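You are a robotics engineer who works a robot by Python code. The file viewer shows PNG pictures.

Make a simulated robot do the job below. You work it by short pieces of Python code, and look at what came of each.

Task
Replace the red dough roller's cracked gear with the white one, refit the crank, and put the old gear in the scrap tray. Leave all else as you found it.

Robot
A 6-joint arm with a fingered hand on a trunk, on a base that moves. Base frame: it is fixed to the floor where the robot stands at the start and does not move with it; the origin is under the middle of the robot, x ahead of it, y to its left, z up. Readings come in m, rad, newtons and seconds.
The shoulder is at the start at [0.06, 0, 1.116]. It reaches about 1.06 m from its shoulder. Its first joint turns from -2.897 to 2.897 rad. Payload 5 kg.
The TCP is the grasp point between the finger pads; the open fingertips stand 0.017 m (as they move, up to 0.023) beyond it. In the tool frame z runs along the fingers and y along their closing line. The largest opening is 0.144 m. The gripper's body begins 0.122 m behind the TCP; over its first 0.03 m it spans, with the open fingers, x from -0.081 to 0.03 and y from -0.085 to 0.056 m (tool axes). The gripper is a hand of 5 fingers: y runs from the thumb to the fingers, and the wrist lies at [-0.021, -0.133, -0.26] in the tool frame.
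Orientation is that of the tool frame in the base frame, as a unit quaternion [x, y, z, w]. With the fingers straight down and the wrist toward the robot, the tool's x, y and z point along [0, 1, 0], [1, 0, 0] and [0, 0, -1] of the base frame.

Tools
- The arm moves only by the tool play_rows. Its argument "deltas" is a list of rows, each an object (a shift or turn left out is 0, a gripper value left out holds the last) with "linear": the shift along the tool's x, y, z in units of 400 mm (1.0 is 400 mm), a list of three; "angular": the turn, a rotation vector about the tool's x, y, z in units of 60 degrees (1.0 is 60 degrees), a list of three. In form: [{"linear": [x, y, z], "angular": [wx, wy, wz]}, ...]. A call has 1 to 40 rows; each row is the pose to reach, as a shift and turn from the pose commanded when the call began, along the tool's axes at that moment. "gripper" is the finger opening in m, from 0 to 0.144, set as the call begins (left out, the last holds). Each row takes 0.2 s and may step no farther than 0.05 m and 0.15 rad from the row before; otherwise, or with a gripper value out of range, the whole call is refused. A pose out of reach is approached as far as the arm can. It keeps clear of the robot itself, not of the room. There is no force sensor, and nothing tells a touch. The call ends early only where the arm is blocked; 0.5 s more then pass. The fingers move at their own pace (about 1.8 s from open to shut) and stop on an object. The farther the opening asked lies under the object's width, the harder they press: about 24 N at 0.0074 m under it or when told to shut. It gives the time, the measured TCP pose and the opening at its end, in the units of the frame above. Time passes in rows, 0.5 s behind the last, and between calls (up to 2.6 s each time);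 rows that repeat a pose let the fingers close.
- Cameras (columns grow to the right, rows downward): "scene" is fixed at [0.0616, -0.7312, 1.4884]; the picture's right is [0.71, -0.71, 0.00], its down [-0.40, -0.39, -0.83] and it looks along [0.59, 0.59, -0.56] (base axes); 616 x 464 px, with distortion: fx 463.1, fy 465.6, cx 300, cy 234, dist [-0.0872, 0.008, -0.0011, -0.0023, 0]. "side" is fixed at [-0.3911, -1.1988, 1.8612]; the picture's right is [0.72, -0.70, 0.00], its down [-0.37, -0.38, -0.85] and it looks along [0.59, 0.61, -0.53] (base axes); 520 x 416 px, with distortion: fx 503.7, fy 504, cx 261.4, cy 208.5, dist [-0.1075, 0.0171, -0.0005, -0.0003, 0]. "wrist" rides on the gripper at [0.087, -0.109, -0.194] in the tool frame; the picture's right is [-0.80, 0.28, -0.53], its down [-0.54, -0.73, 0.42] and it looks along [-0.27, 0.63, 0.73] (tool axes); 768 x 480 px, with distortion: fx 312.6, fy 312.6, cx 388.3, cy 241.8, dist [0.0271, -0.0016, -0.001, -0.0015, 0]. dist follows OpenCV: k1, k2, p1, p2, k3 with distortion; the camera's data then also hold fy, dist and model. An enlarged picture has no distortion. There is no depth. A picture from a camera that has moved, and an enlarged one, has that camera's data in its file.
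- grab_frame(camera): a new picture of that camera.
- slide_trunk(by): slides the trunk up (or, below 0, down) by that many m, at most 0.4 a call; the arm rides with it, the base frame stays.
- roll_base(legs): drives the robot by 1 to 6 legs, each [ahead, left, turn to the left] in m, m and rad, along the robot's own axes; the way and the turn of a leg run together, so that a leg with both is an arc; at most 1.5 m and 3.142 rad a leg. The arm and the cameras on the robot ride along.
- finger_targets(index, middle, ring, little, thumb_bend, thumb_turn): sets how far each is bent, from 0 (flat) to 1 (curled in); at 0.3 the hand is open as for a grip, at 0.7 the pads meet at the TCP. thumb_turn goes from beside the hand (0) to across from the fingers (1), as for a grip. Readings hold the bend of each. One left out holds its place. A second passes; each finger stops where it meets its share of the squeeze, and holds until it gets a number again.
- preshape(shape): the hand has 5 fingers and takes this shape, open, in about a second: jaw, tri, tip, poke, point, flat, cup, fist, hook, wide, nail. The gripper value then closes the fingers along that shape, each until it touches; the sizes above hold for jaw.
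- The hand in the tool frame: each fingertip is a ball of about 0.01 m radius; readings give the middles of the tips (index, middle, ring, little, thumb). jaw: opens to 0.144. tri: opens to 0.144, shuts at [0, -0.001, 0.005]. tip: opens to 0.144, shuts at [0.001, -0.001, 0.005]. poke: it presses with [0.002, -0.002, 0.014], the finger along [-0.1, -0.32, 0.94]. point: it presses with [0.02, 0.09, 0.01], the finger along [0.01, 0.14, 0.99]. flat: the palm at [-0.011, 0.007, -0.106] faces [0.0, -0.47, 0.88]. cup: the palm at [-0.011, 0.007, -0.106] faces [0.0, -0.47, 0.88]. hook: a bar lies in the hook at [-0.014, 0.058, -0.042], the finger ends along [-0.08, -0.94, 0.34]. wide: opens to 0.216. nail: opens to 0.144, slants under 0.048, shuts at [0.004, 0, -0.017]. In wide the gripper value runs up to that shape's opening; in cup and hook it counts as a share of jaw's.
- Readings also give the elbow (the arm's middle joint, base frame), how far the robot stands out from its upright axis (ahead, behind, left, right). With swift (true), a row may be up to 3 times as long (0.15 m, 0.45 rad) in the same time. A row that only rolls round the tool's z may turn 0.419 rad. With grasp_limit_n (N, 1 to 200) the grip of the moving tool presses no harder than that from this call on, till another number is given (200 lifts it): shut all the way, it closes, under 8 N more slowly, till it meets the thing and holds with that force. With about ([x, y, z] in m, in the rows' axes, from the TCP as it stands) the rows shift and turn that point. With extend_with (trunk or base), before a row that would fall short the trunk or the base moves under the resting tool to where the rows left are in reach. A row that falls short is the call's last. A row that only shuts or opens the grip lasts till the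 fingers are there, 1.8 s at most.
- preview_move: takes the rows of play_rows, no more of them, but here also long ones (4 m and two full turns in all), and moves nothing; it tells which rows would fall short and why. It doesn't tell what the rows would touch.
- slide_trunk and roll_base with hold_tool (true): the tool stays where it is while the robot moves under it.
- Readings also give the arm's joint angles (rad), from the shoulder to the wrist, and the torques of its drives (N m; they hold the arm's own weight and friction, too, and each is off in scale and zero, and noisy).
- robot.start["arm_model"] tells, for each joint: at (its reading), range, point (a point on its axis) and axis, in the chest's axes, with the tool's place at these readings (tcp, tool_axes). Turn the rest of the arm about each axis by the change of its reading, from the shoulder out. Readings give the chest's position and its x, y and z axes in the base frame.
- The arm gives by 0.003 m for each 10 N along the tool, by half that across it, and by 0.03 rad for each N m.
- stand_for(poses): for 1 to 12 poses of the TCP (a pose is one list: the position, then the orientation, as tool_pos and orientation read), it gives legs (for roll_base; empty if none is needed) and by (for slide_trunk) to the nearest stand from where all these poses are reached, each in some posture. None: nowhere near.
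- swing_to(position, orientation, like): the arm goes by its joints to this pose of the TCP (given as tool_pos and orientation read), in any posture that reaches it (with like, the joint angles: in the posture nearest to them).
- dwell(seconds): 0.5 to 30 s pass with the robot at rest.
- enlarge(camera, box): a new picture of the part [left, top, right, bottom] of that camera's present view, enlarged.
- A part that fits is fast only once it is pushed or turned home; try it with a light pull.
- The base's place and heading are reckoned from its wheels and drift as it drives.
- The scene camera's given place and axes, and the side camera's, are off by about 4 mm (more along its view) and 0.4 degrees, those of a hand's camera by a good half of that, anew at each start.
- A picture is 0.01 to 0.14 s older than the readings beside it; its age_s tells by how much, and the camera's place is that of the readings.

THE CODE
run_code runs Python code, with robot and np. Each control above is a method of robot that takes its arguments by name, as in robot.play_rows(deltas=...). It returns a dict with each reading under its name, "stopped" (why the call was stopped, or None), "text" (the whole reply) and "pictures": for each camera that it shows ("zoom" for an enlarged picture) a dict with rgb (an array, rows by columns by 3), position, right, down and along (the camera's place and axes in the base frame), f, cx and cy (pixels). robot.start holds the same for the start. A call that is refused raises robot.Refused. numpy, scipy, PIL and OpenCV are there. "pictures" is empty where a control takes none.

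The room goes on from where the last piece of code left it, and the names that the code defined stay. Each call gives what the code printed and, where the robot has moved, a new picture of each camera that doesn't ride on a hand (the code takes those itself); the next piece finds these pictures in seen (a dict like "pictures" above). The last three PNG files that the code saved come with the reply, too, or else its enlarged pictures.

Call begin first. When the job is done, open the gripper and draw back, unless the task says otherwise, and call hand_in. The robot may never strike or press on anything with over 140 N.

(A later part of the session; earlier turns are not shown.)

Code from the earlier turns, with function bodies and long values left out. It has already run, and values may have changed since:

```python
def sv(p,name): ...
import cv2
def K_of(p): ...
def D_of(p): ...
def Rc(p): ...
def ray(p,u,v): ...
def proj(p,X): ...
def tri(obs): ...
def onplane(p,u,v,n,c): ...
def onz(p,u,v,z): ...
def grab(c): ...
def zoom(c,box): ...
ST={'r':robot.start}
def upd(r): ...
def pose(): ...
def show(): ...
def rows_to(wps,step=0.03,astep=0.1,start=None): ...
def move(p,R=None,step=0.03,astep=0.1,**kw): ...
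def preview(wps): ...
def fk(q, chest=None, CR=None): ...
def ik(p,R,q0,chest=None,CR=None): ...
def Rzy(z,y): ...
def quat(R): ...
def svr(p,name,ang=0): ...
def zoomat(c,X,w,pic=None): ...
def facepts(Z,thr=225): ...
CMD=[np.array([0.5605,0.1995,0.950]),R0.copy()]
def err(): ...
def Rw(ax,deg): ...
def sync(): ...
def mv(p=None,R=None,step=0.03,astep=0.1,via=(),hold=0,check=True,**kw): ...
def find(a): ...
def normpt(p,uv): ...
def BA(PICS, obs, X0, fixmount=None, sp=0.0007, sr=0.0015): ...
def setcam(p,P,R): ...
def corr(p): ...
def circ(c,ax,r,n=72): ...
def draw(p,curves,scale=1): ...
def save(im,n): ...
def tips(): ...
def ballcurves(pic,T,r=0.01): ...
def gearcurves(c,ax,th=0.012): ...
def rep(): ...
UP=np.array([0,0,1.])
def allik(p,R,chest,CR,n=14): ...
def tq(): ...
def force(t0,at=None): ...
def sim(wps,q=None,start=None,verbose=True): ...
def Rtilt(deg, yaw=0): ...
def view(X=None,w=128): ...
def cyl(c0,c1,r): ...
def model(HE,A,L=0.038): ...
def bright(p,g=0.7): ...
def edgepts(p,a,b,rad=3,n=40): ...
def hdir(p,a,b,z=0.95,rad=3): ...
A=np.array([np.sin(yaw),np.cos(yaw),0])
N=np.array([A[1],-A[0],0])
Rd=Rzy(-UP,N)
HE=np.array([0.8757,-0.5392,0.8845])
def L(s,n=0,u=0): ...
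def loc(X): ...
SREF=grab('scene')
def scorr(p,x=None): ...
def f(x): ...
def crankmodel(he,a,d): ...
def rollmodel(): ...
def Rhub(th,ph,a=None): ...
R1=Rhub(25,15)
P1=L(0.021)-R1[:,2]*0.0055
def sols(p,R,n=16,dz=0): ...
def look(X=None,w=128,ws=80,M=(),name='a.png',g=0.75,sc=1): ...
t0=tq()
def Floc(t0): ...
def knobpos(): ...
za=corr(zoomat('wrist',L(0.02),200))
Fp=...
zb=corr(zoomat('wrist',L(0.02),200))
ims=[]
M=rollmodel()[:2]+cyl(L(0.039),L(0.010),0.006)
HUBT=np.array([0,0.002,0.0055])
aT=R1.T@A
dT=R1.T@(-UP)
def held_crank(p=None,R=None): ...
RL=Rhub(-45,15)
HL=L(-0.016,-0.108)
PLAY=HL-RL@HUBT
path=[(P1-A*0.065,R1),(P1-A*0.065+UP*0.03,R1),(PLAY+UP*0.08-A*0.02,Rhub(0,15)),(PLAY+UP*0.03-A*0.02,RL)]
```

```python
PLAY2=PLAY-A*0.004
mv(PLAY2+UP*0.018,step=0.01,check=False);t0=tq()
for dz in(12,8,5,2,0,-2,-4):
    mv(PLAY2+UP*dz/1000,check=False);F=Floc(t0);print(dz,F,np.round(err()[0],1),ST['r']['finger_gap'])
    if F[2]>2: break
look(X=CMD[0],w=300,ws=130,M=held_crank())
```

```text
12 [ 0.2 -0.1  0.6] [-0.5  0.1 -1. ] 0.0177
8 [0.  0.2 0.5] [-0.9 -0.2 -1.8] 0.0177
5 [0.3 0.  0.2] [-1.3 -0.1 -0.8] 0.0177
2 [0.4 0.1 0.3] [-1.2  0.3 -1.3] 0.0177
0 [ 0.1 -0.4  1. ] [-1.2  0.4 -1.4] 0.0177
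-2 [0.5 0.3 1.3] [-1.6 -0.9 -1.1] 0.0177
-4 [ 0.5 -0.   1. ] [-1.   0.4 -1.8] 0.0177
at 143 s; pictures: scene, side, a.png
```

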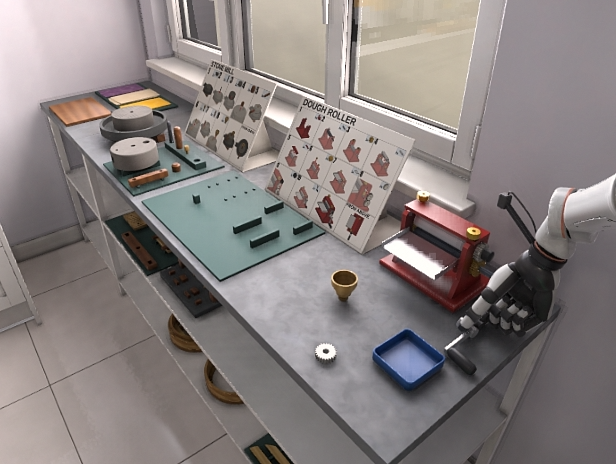

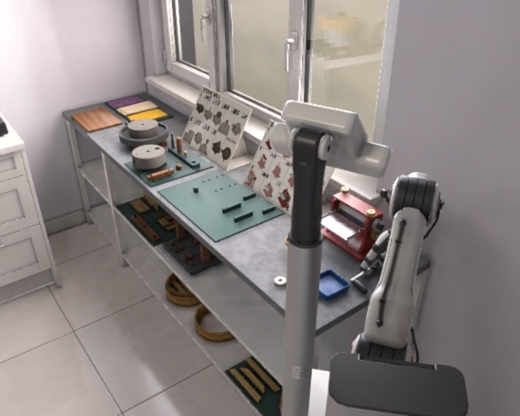

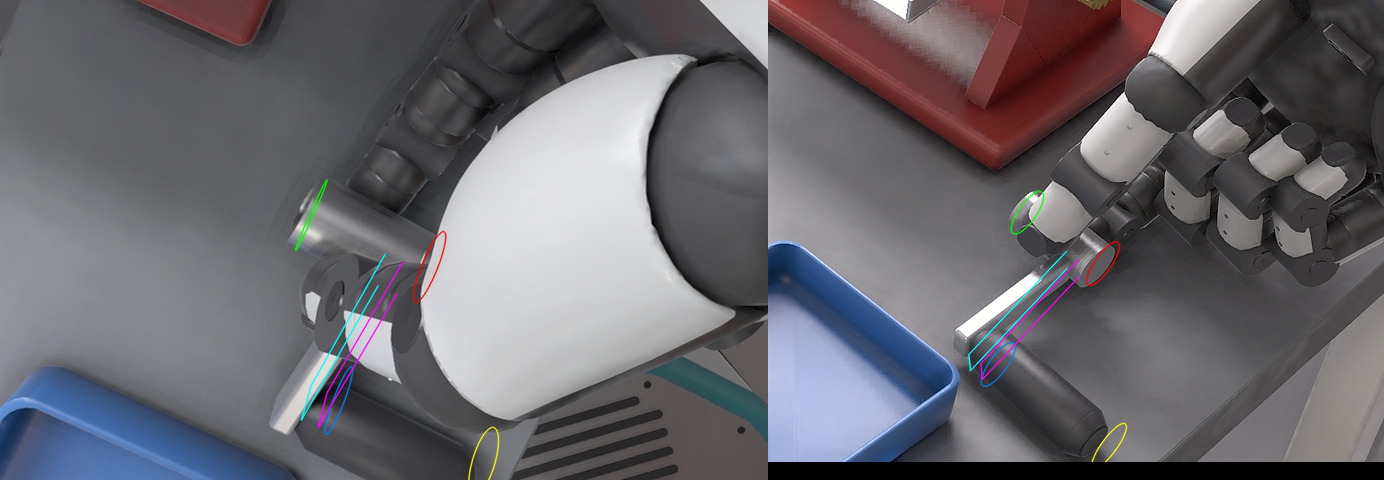

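```python
print(ST['r']['bend'])
r=upd(robot.finger_targets(thumb_bend=0.54));rep()
z1=scorr(zoomat('scene',CMD[0],130,scorr(SREF)))
P=CMD[0].copy()
mv(P+N*0.008,step=0.002,check=False);print(Floc(t0))
z2=scorr(zoomat('scene',P,130,scorr(SREF)))
mv(P+N*0.018,step=0.002,check=False);print(Floc(t0))
z3=scorr(zoomat('scene',P,130,scorr(SREF)))
save(np.hstack([bright(z)['rgb'] for z in(z1,z2,z3)]),'b.png')
look(X=P,w=300,ws=130)
```

```text
[0.65, 1.0, 1.0, 1.0, 0.66, 1.0]
[ 0.768  -0.545   0.8324] [-0.9  0.2 -1.6] gap 0.0436 tq [-0.2, -29.31, 2.25, -14.76, 0.75, 0.34, 0.01] tips [[0.7, 20.0, 6.0], [-12.9, -2.6, -84.2], [-0.8, -38.8, 3.2]]
[0.2 0.2 1.2]
[ 1.  -0.2  0.4]
at 147 s; pictures: scene, side, b.png, a.png
```

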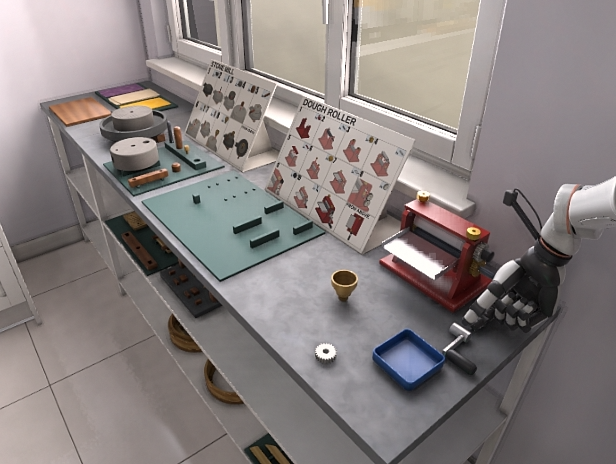

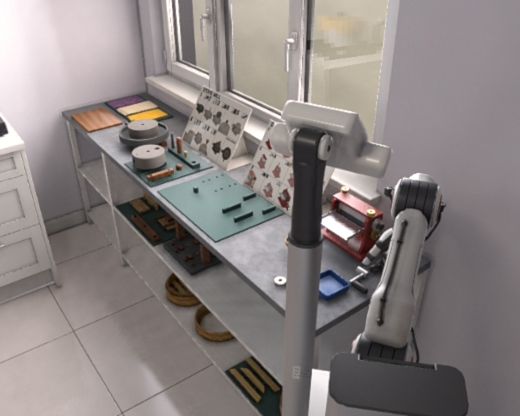

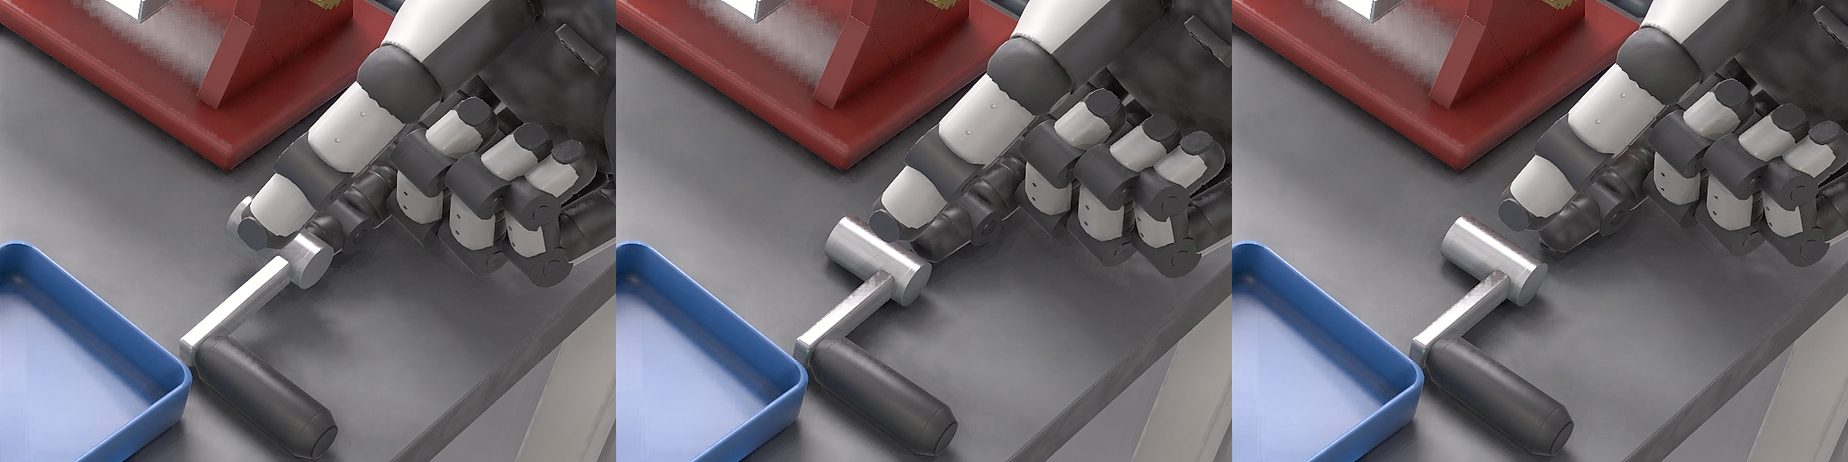

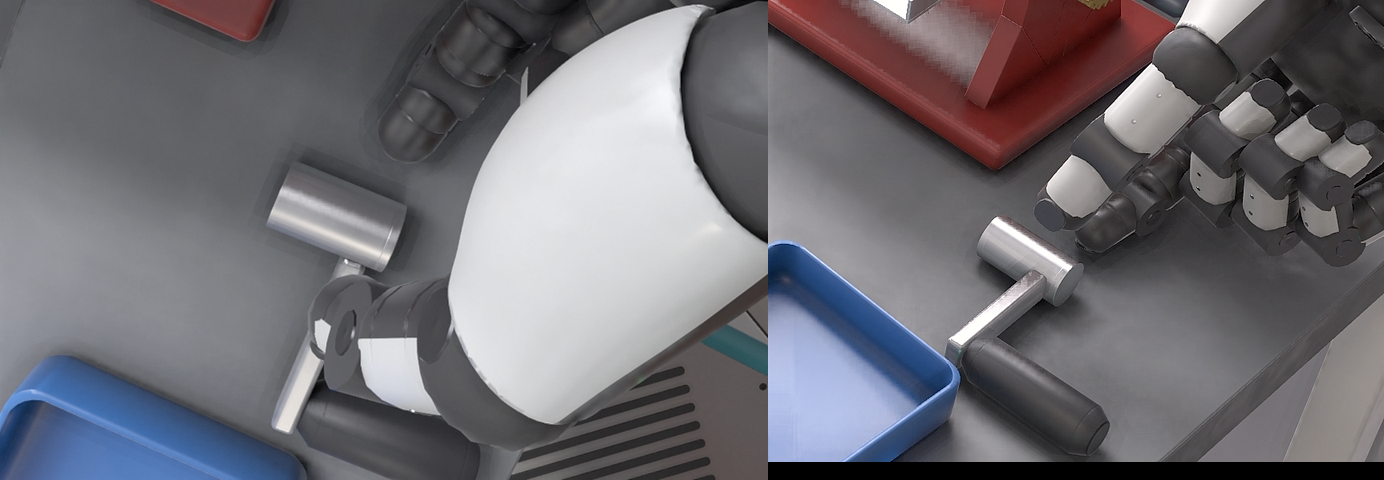

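```python
P=CMD[0].copy()
path=[(P-A*0.015+UP*0.06,RL),([0.76,-0.60,0.98],Rd),([0.80,-0.62,1.0],Rtilt(60)),([0.82,-0.63,0.98],Rtilt(30)),(L(-0.08,0,0.02),Rtilt(8)),(L(-0.02),Rtilt(4)),(L(0.034),Rtilt(4))]
sim(path)
mv(*path[0],step=0.015);mv(*path[1],astep=0.07,hold=1)
upd(robot.preshape(shape='tri'));mv(gripper=0.056,hold=2)
WT=corr(grab('wrist'));sv(WT,'b.png')
ZSH=[corr(zoomat('wrist',L(0.02),128))]
mv(*path[2],astep=0.05,hold=1);ZSH.append(corr(zoomat('wrist',L(0.02),128)))
mv(*path[3],astep=0.05,hold=1);ZSH.append(corr(zoomat('wrist',L(0.02),128)))
mv(*path[4],astep=0.07,hold=1);ZSH.append(corr(zoomat('wrist',L(0.02),128)));rep()
def shaftmodel(): return cyl(L(0.039),L(0.007),0.006)+[circ(L(0.004),A,0.0035)]
M=rollmodel()[:2]+shaftmodel()
save(np.vstack([np.hstack([draw(bright(z),M) for z in ZSH[i:i+2]]) for i in(0,2)]),'a.png')
```

```text
to [ 0.7837 -0.5624  0.8924] q [ 0.21  0.64  1.41 -0.09  1.3   0.21] maxstep 0.03 err 0.0000 min|q6| 1.21 margin 1.15 elbow [ 0.5  -0.8   1.32] wrist [ 0.85 -0.66  1.16]
to [ 0.76 -0.6   0.98] q [-0.1   0.12  1.95 -0.95  0.86  1.07] maxstep 0.10 err 0.0000 min|q6| 0.86 margin 0.61 elbow [ 0.33 -0.84  1.4 ] wrist [ 0.63 -0.6   1.24]
to [ 0.8  -0.62  1.  ] q [0.22 0.   2.15 0.24 0.21 0.38] maxstep 0.34 err 0.0000 min|q6| 0.21 margin 0.41 elbow [ 0.31 -0.88  1.41] wrist [ 0.65 -0.75  1.21]
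to [ 0.82 -0.63  0.98] q [ 0.46  0.2   2.29  2.    0.79 -1.55] maxstep 0.49 err 0.0000 min|q6| 0.19 margin 0.27 elbow [ 0.38 -0.88  1.39] wrist [ 0.65 -0.84  1.09]
to [ 0.864  -0.6183  0.9045] q [ 0.5   0.71  2.11  1.99  1.45 -1.86] maxstep 0.10 err 0.0000 min|q6| 0.88 margin 0.28 elbow [ 0.53 -0.87  1.3 ] wrist [ 0.69 -0.86  0.92]
to [ 0.8728 -0.559   0.8845] q [ 0.37  0.84  2.01  2.11  1.51 -1.89] maxstep 0.03 err 0.0000 min|q6| 1.46 margin 0.48 elbow [ 0.55 -0.83  1.26] wrist [ 0.7  -0.8   0.88]
to [ 0.8807 -0.5056  0.8845] q [ 0.26  0.86  1.95  2.24  1.44 -1.87] maxstep 0.04 err 0.0000 min|q6| 1.44 margin 0.57 elbow [ 0.55 -0.8   1.26] wrist [ 0.71 -0.74  0.88]
[ 0.864  -0.6183  0.9045] [-0.5 -1.7 -1.3] gap 0.0567 tq [0.06, -26.1, 2.39, -9.54, 0.78, 3.18, -0.18] tips [[12.2, 37.6, 6.6], [-12.1, 38.1, 4.8], [0.0, -38.8, 3.6]]
at 161 s; pictures: scene, side, b.png, a.png
```

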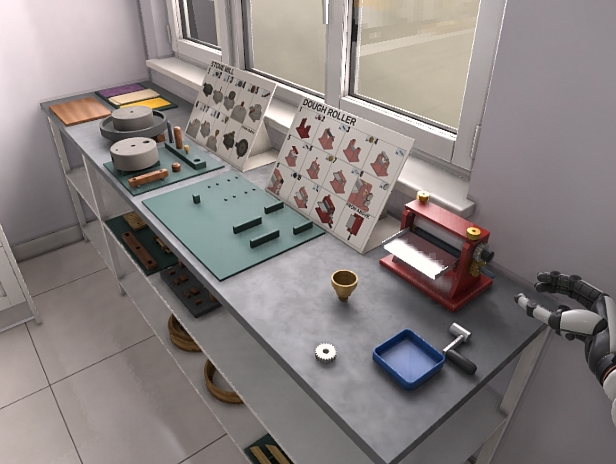

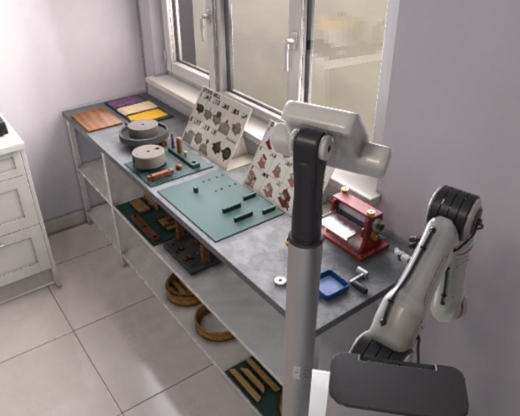

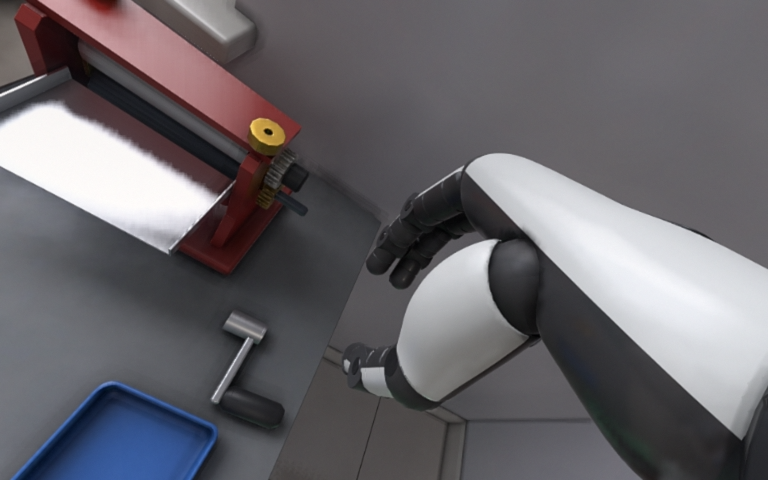

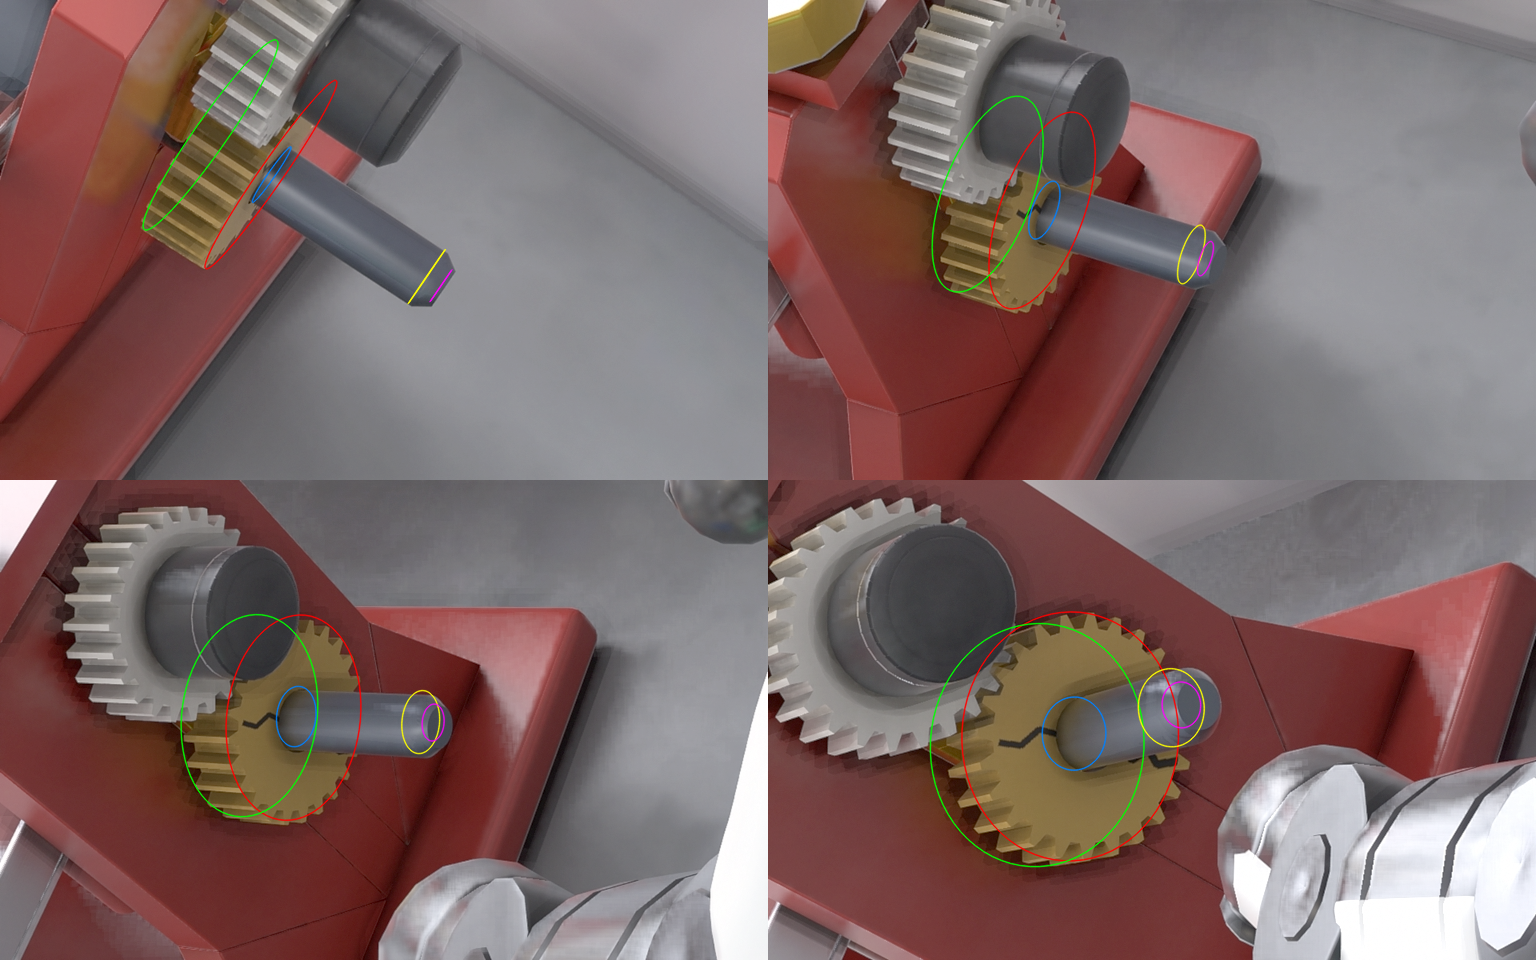

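```python
X,e=tri([(ZSH[0],443,289),(ZSH[1],447,263),(ZSH[2],441,245),(ZSH[3],430,225)]);print(loc(X),e)
HE=HE+np.array([0,0,-0.0012])
R2=Rtilt(4)
def tcp_for(sball,R,n=0,u=0): return L(sball,n,u)-R[:,2]*0.006
mv(tcp_for(-0.03,R2,u=0.006),R2,step=0.015,hold=1);t0=tq();rep()
for s,u in((-0.015,0.002),(0.0,0),(0.015,0),(0.025,0),(0.032,0)):
    mv(tcp_for(s,R2,u=u),step=0.008,check=False);F=Floc(t0);print(s,F,np.round(err()[0],1))
    if np.abs(F).max()>4: break
look(X=L(0.03),w=200,ws=110,M=rollmodel()[:2]+ballcurves(corr(grab('wrist')),tips()[[0,1,4]]))
print([loc(t) for t in tips()])
```

```text
[ 0.003   0.0008 -0.0021] [0.0004 0.0005 0.0005 0.0002]
[ 0.8704 -0.5748  0.8897] [-1.1 -1.6 -1.3] gap 0.0567 tq [0.12, -27.1, 2.09, -9.26, 0.75, 3.04, -0.12] tips [[12.2, 37.6, 6.6], [-12.1, 38.1, 4.8], [0.0, -38.8, 3.6]]
-0.015 [-2.3 -1.1  0. ] [ 0.9 -1.9 -1.9]
0.0 [-0.8 -0.  -0.6] [-0.5 -1.7 -2. ]
0.015 [-1.  -0.3 -0.6] [-1.6 -0.8 -1.4]
0.025 [-2.6 -1.  -0.5] [-0.5  0.6 -0.5]
0.032 [-1.7 -0.9 -0.4] [-0.6 -0.   0.4]
[array([0.0333, 0.037 , 0.0127]), array([ 0.03  ,  0.0376, -0.0114]), array([-0.0552, -0.0105, -0.0292]), array([-0.0654, -0.012 , -0.0451]), array([ 0.0294, -0.0394,  0.0004])]
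at 167 s; pictures: scene, side, a.png
```

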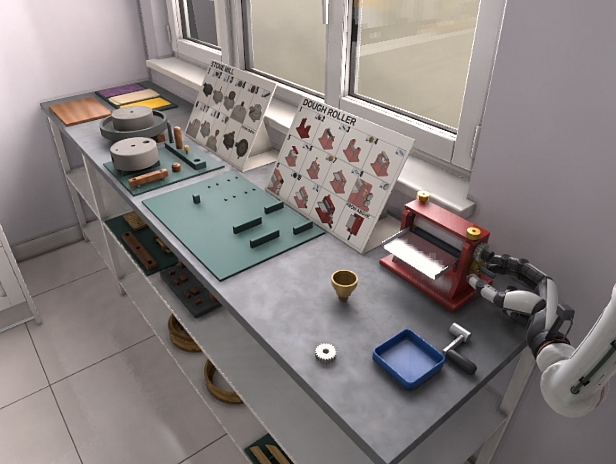

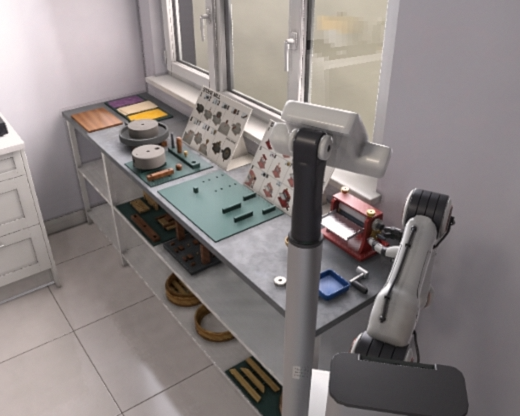

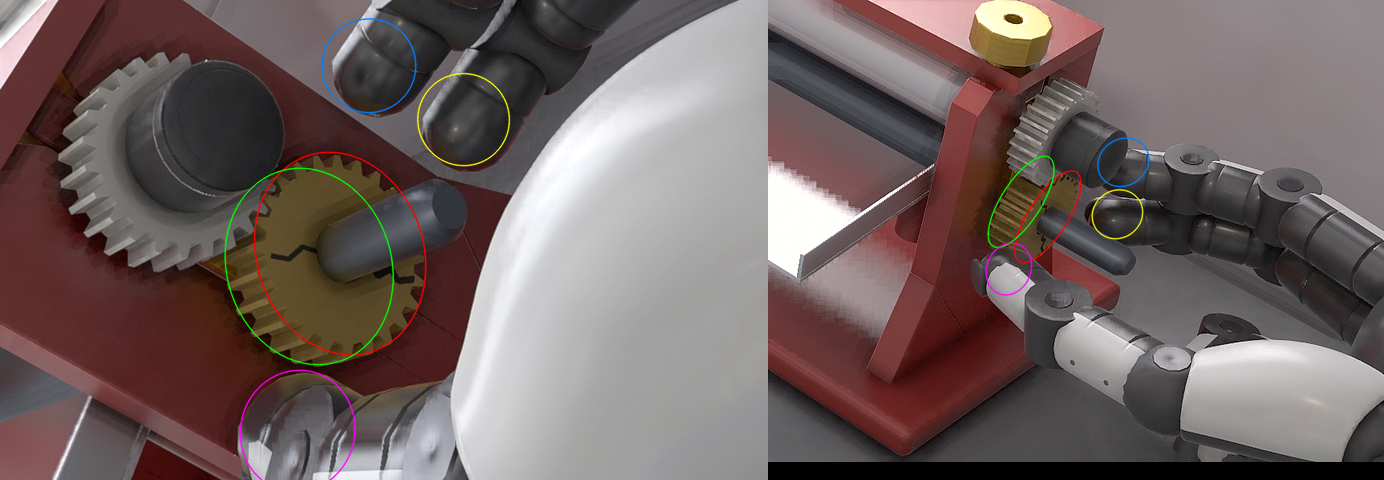

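```python
t0=tq()
for s in(0.036,0.039,0.041,0.043,0.045):
    mv(tcp_for(s,R2),step=0.008,check=False);F=Floc(t0);print(s,F,np.round(err()[0],1))
    if F[0]<-2.5: s-=0.001;mv(tcp_for(s,R2),check=False);break
SB=s;print('SB',SB)
mv(check=False,gripper=0.0,grasp_limit_n=20,hold=5);rep();print(Floc(t0))
look(X=L(0.03),w=200,ws=110,M=rollmodel()[:2],name='b.png')
Fp=0
for d in range(1,12):
    mv(tcp_for(SB-d/1000,R2),check=False);F=Floc(t0);print(d,F,np.round(err()[0],1),ST['r']['finger_gap'])
    if F[0]>16 or F[0]<Fp-3.5: break
    Fp=max(Fp,F[0])
look(X=L(0.03),w=200,ws=110,M=rollmodel()[:2]);rep()
```

```text
0.036 [-0.5 -0.3 -0.1] [-0.3 -0.3  0.7]
0.039 [-1.1 -0.5 -0.2] [-0.4 -0.2 -1.9]
0.041 [-1.   0.1 -0.6] [-1.4 -0.1 -0.3]
0.043 [-1.  -0.3 -0.5] [-1.5 -0.5 -1. ]
0.045 [-1.8 -0.9 -0. ] [-1.7 -1.8 -0.3]
SB 0.045
[ 0.8814 -0.5006  0.8837] [-1.6 -1.8 -0.2] gap 0.0302 tq [-0.63, -28.67, 2.31, -10.54, 0.46, 3.1, -0.19] tips [[12.4, 25.4, 6.4], [-12.8, 23.1, 5.2], [1.4, -25.0, 4.2]]
[-1.6  0.1 -0.6]
1 [-0.7  0.1 -0.4] [-1.5 -0.9 -0.2] 0.0302
2 [-0.3  0.2 -0.8] [-1.3 -0.4 -1.3] 0.0298
3 [-0.7  0.8 -0.6] [-0.9 -0.2 -1.3] 0.0298
4 [-1.1  0.1 -0.3] [-0.7  0.7 -1.4] 0.0298
5 [ 0.3  1.1 -0.6] [-0.5 -0.6 -1.2] 0.0295
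6 [-0.2  0.6 -0.8] [-0.2  0.1 -1.1] 0.0294
7 [-1.1 -0.1  1. ] [ 0.   1.  -1.5] 0.0291
8 [0.2 1.1 0.5] [-0.1  1.8 -0.8] 0.0291
9 [ 0.2  1.6 -0.4] [-0.9 -0.7 -1.8] 0.0291
10 [-2.   0.4 -0.2] [-1.3  0.5 -0.8] 0.0294
11 [-0.3  2.  -0.5] [-0.5 -0.4 -2.5] 0.0294
[ 0.8798 -0.5115  0.8837] [-0.5 -0.4 -2.5] gap 0.0294 tq [-0.81, -28.28, 2.49, -9.67, 0.16, 3.0, -0.19] tips [[12.0, 26.5, 6.0], [-12.0, 24.4, 6.2], [0.9, -26.4, 3.3]]
at 177 s; pictures: scene, side, b.png, a.png
```

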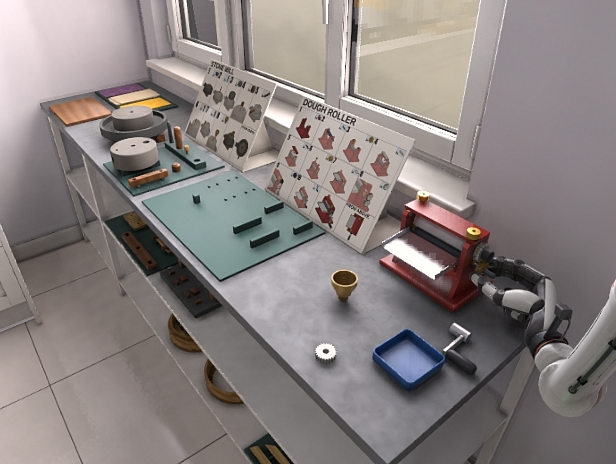

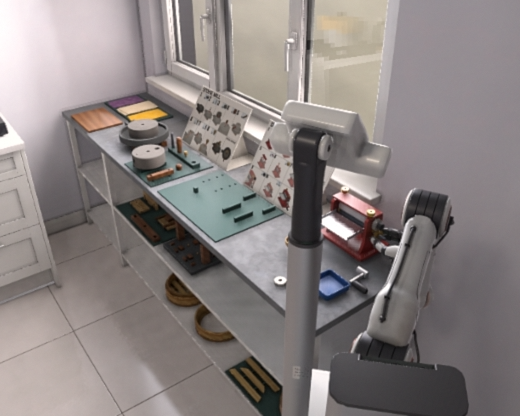

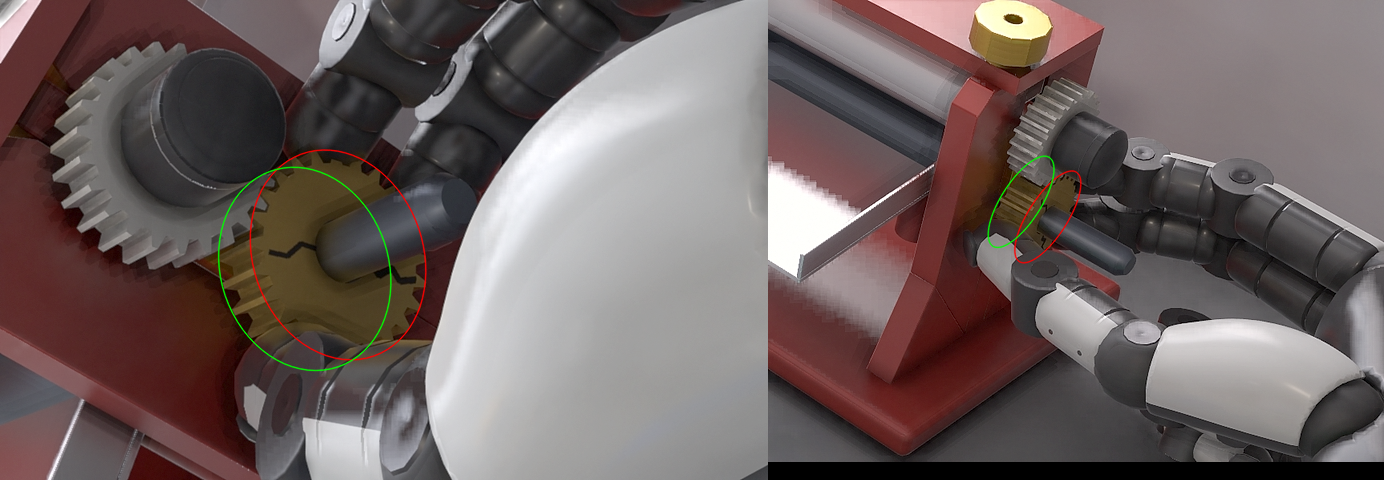

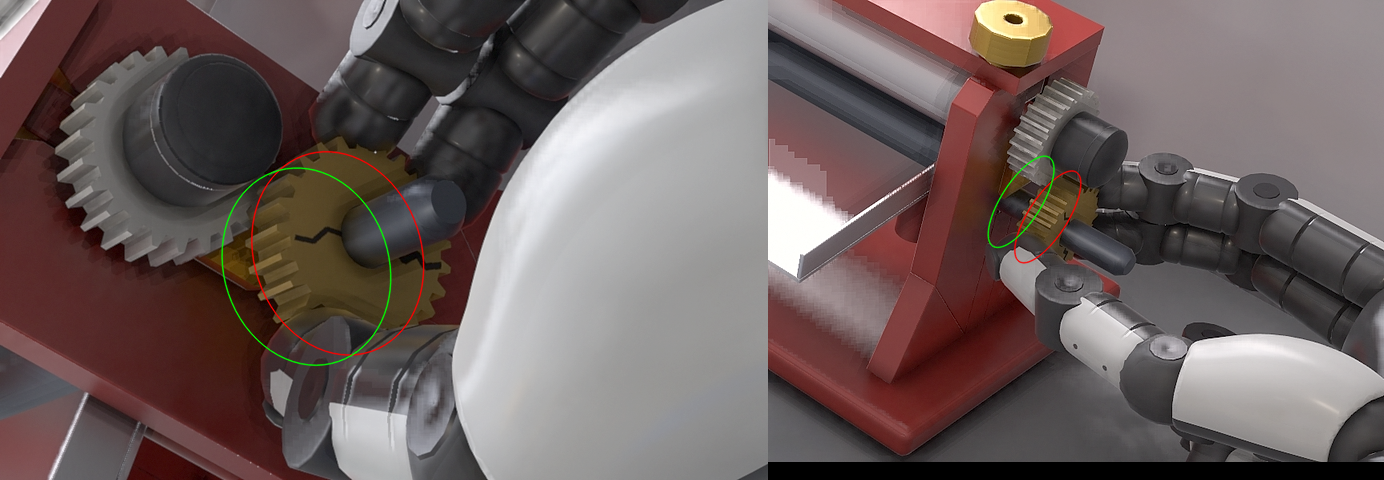

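```python
for d in(18,26,34,42,48,54,60):
    mv(tcp_for(SB-d/1000,R2),check=False,step=0.003);F=Floc(t0);print(d,F,np.round(err()[0],1),ST['r']['finger_gap'])
    if abs(F[0])>8: break
zw,zs=look(X=L(0.0),w=200,ws=110,M=cyl(L(0.039-0.06),L(0.051-0.06),0.0204)+[circ(L(0.039-0.06),A,0.0065)]+shaftmodel());rep()
```

```text
18 [ 0.2  1.  -0.2] [-0.9 -0.9 -0.5] 0.0294
26 [-0.4 -0.1 -0.2] [-0.4 -1.3 -1.2] 0.0289
34 [ 0.   0.4 -0.2] [-1.9 -0.9 -2.4] 0.0289
42 [ 0.7  0.6 -0. ] [ 0.6 -0.9 -2.4] 0.0289
48 [-0.4  0.   0.2] [ 0.5 -1.  -1.4] 0.0293
54 [ 0.5  0.9 -0.3] [ 0.6 -0.8 -1. ] 0.0293
60 [1.5 1.2 0.1] [ 0.1 -0.1 -2. ] 0.0293
[ 0.8726 -0.56    0.8837] [ 0.1 -0.1 -2. ] gap 0.0293 tq [0.29, -26.82, 2.23, -9.58, 0.54, 3.19, -0.17] tips [[12.0, 26.5, 6.0], [-12.2, 23.2, 5.5], [0.0, -26.5, 4.1]]
at 184 s; pictures: scene, side, a.png
```

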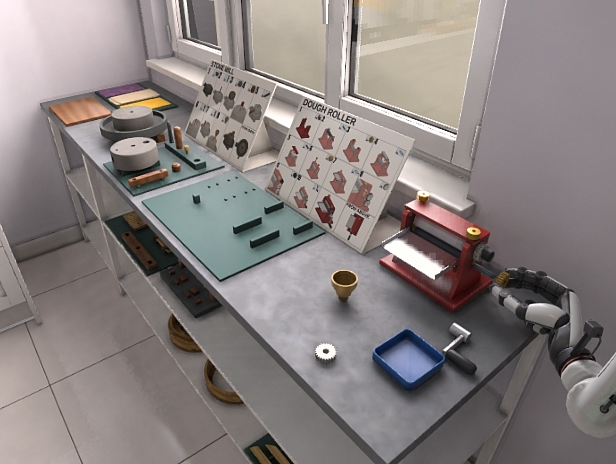

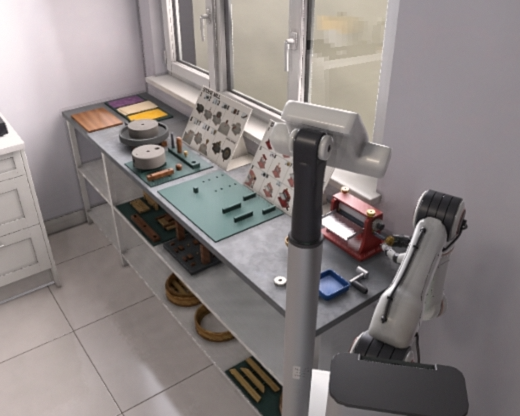

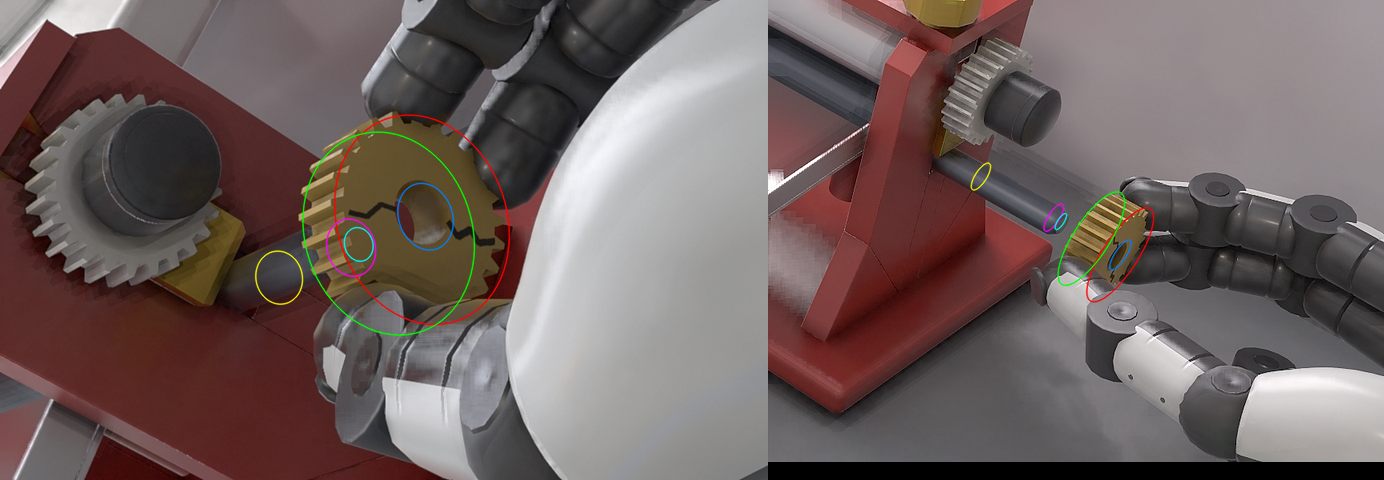

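```python
path=[(L(-0.08,0,0.02),Rtilt(8)),([0.82,-0.63,0.98],Rtilt(30)),([0.80,-0.62,1.0],Rtilt(60)),([0.76,-0.60,0.98],Rd),([0.62,-0.56,0.95],Rd),([0.635,-0.495,0.83],Rd)]
sim(path)
mv(*path[0],step=0.015);mv(*path[1],astep=0.07);mv(*path[2],astep=0.05);mv(*path[3],astep=0.05);mv(*path[4],hold=1);rep()
WT2=corr(grab('wrist'));sv(WT2,'a.png')
ZG1=corr(zoomat('wrist',[0.545,-0.367,0.81],128));sv(ZG1,'b.png')
```

```text
to [ 0.864  -0.6183  0.9033] q [ 0.5   0.72  2.11  1.99  1.45 -1.86] maxstep 0.04 err 0.0000 min|q6| 1.45 margin 0.46 elbow [ 0.53 -0.87  1.3 ] wrist [ 0.69 -0.86  0.92]
to [ 0.82 -0.63  0.98] q [ 0.46  0.2   2.29  1.99  0.79 -1.55] maxstep 0.10 err 0.0000 min|q6| 0.79 margin 0.27 elbow [ 0.38 -0.88  1.39] wrist [ 0.65 -0.84  1.09]
to [ 0.8  -0.62  1.  ] q [0.22 0.   2.15 0.24 0.22 0.37] maxstep 0.48 err 0.0000 min|q6| 0.19 margin 0.28 elbow [ 0.31 -0.88  1.41] wrist [ 0.65 -0.75  1.21]
to [ 0.76 -0.6   0.98] q [-0.1   0.12  1.95 -0.95  0.86  1.07] maxstep 0.34 err 0.0000 min|q6| 0.26 margin 0.43 elbow [ 0.33 -0.84  1.4 ] wrist [ 0.63 -0.6   1.24]
to [ 0.62 -0.56  0.95] q [-0.41 -0.01  2.19 -1.08  0.99  1.39] maxstep 0.04 err 0.0000 min|q6| 0.87 margin 0.38 elbow [ 0.29 -0.86  1.41] wrist [ 0.49 -0.56  1.21]
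to [ 0.635 -0.495  0.83 ] q [-0.46  0.35  2.07 -1.23  0.84  1.75] maxstep 0.06 err 0.0000 min|q6| 0.84 margin 0.39 elbow [ 0.35 -0.75  1.37] wrist [ 0.5  -0.5   1.09]
[ 0.62 -0.56  0.95] [-1.  -0.8 -0.3] gap 0.0287 tq [0.15, -16.27, 2.43, -15.8, -1.54, -0.33, 0.11] tips [[12.2, 26.0, 5.7], [-13.0, 21.5, 5.6], [-0.3, -25.4, 3.6]]
at 194 s; pictures: scene, side, a.png, b.png
```

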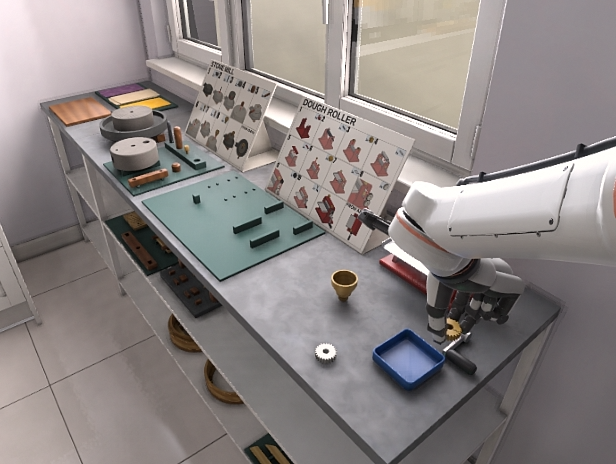

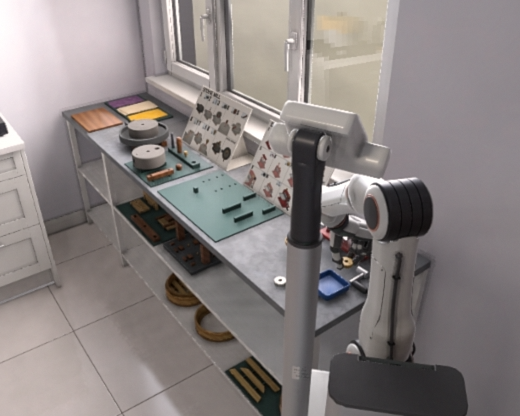

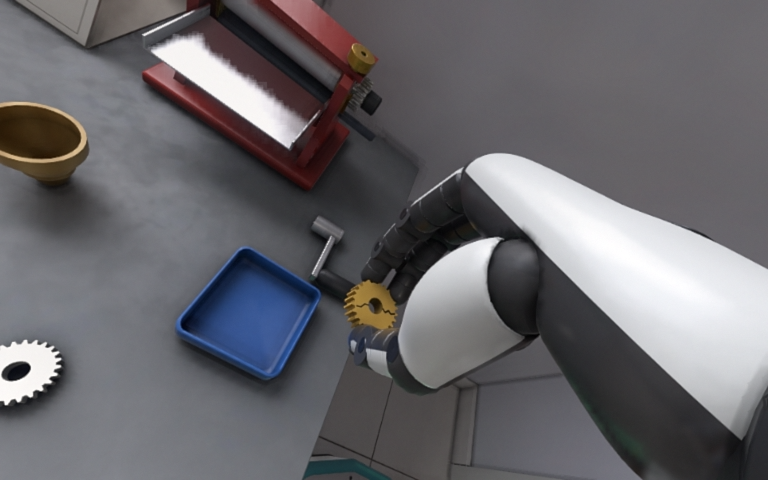

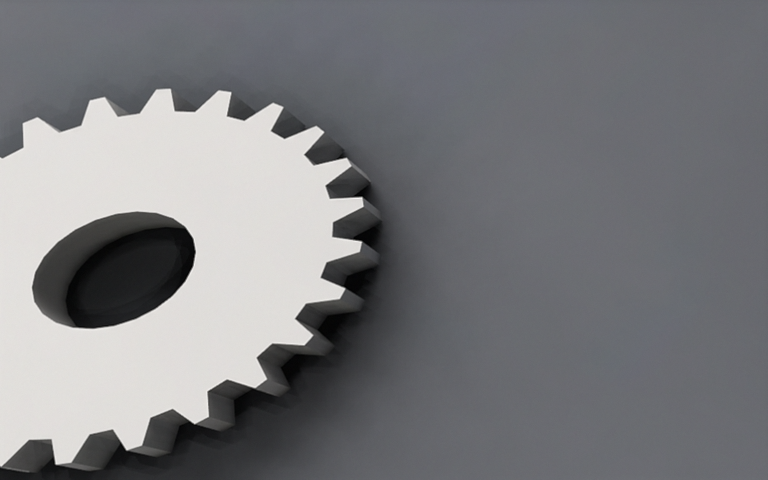

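```python
print(tri([(WT,109,382),(WT2,245,248)]),tri([(WT,217,430),(WT2,320,291)]))
C=np.array([onz(WT2,u,v,0.82) for u,v in((245,248),(320,291),(269,379),(177,328))]);print(C,C.mean(0))
TC=C.mean(0)[:2]
mv([*TC,0.87],via=[([*TC,0.93],Rd)],step=0.02);
mv([*TC,0.835],step=0.01,hold=1);t0=tq();rep()
for z in np.arange(0.829,0.812,-0.0015):
    mv([*TC,z],check=False);F=Floc(t0);print(round(z,4),F)
    if F[2]>1.8: break
look(X=CMD[0],w=300,ws=130)
```

```text
(array([ 0.6873, -0.4567,  0.8154]), array([0.0001, 0.0001])) (array([ 0.6708, -0.5468,  0.8225]), array([0.001, 0.001]))
[[ 0.685  -0.4568  0.82  ]
 [ 0.6722 -0.5465  0.82  ]
 [ 0.5738 -0.5273  0.82  ]
 [ 0.5925 -0.44    0.82  ]] [ 0.6309 -0.4927  0.82  ]
[ 0.6309 -0.4927  0.835 ] [-1.5 -1.4 -2.4] gap 0.0282 tq [-0.49, -22.01, 2.48, -12.53, -1.38, 0.52, 0.15] tips [[12.6, 25.5, 5.5], [-12.0, 22.6, 4.9], [0.3, -25.8, 4.3]]
0.829 [ 0.3  0.5 -0.8]
0.8275 [ 0.4 -0.1  1.5]
0.826 [-0.2 -0.2  4. ]
at 199 s; pictures: scene, side, a.png
```

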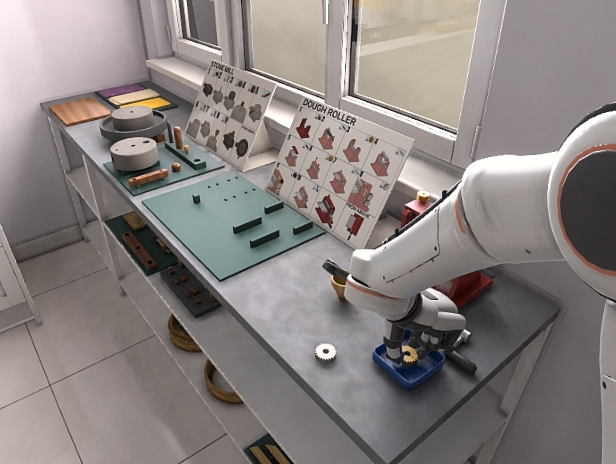

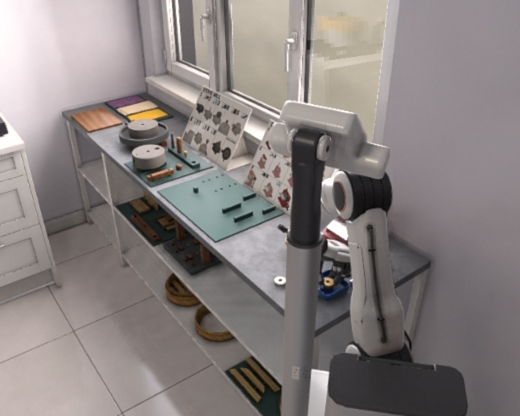

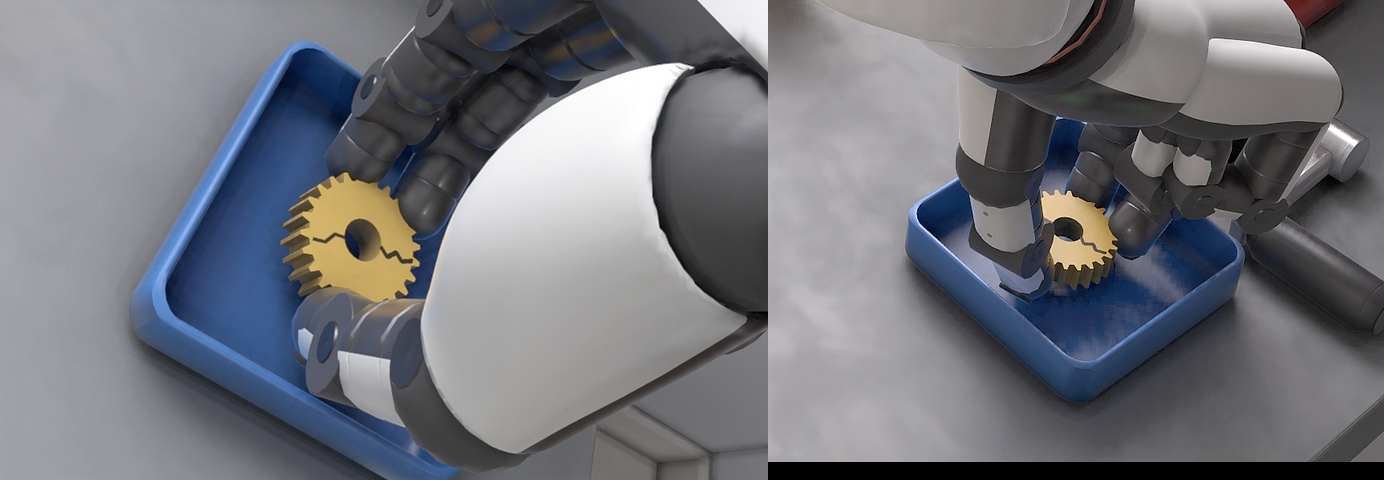

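```python
mv([*TC,0.831],check=False)
TC2=TC-N[:2]*0.007
mv([*TC2,0.831],check=False);t0=tq()
for z in np.arange(0.829,0.812,-0.0015):
    mv([*TC2,z],check=False);F=Floc(t0);print(round(z,4),F)
    if F[2]>1.8: break
look(X=CMD[0],w=300,ws=130)
```

```text
0.829 [-0.2 -0.1  0.7]
0.8275 [-0.3 -0.1  0.2]
0.826 [-0.5 -1.   1.6]
0.8245 [ 0.4  0.1 -0.2]
0.823 [0.  0.3 1.1]
0.8215 [-0.1 -0.4  3.5]
at 204 s; pictures: scene, side, a.png
```

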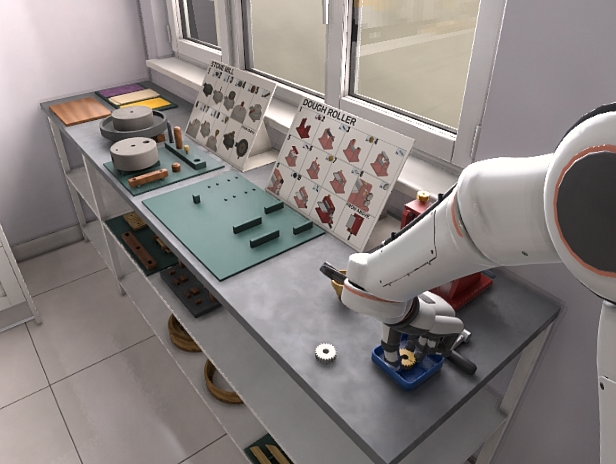

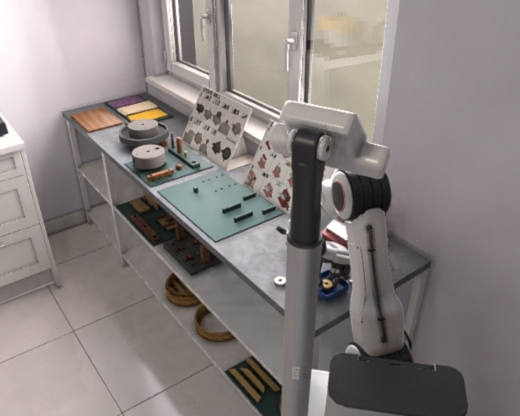

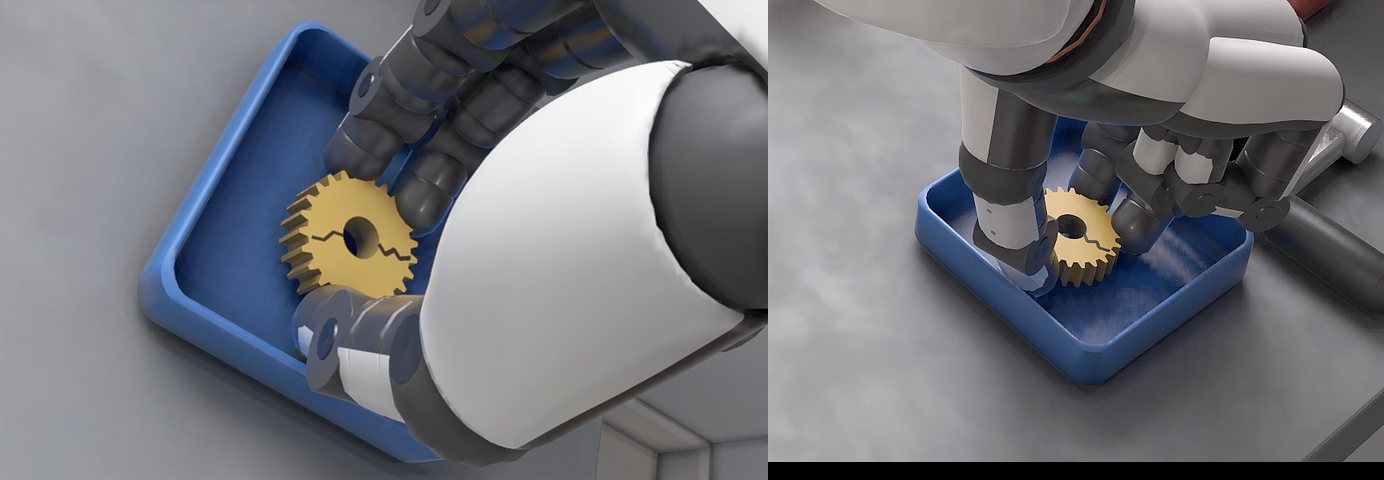

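```python
mv([*TC2,0.8235],check=False,gripper=0.040,hold=3);rep()
mv([*TC2,0.86],step=0.008,check=False);rep()
z1=corr(zoomat('wrist',[*TC2,0.81],300))
mv([0.545,-0.42,0.90],via=[([*TC2,0.90],Rd)],step=0.02,hold=1,gripper=0.056);rep()
ZG2=corr(zoomat('wrist',[0.545,-0.367,0.81],128))
o,h=facepts(ZG2,190);c=cv2.fitEllipse(h.astype('float32'))[0];GW2=onz(ZG2,*c,0.810);print(GW2,onz(ZG1,114,270,0.810),tri([(ZG2,*c),(ZG1,114,270)]))
P=np.array([onz(ZG2,u,v,0.810) for u,v in o]);print(np.percentile(np.linalg.norm(P-GW2,axis=1),[3,97]))
save(np.hstack([z1['rgb'],draw(ZG2,gearcurves(GW2,UP))]),'a.png')
```

```text
[ 0.624  -0.4916  0.8235] [0.1 0.2 1.6] gap 0.0395 tq [-0.83, -18.35, 2.32, -10.48, -0.68, 0.31, 0.07] tips [[12.5, 30.0, 6.5], [-12.1, 25.4, 4.0], [-0.3, -28.0, 2.7]]
[ 0.624  -0.4916  0.86  ] [-2.2 -0.2 -1.8] gap 0.04 tq [-0.49, -20.66, 2.48, -13.83, -1.41, 0.39, 0.13] tips [[11.9, 28.3, 6.0], [-12.6, 29.9, 6.5], [0.6, -30.4, 4.6]]
[ 0.545 -0.42   0.9  ] [-2.3 -2.2 -2.5] gap 0.0553 tq [0.27, -22.35, 2.3, -13.97, -1.59, 0.12, 0.08] tips [[11.5, 37.8, 5.5], [-11.9, 38.3, 5.7], [0.2, -38.9, 3.7]]
[ 0.5412 -0.3689  0.81  ] [ 0.5407 -0.3686  0.81  ] (array([ 0.5408, -0.3688,  0.8109]), array([0.0002, 0.0002]))
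[0.0175 0.0204]
at 209 s; pictures: scene, side, a.png
```

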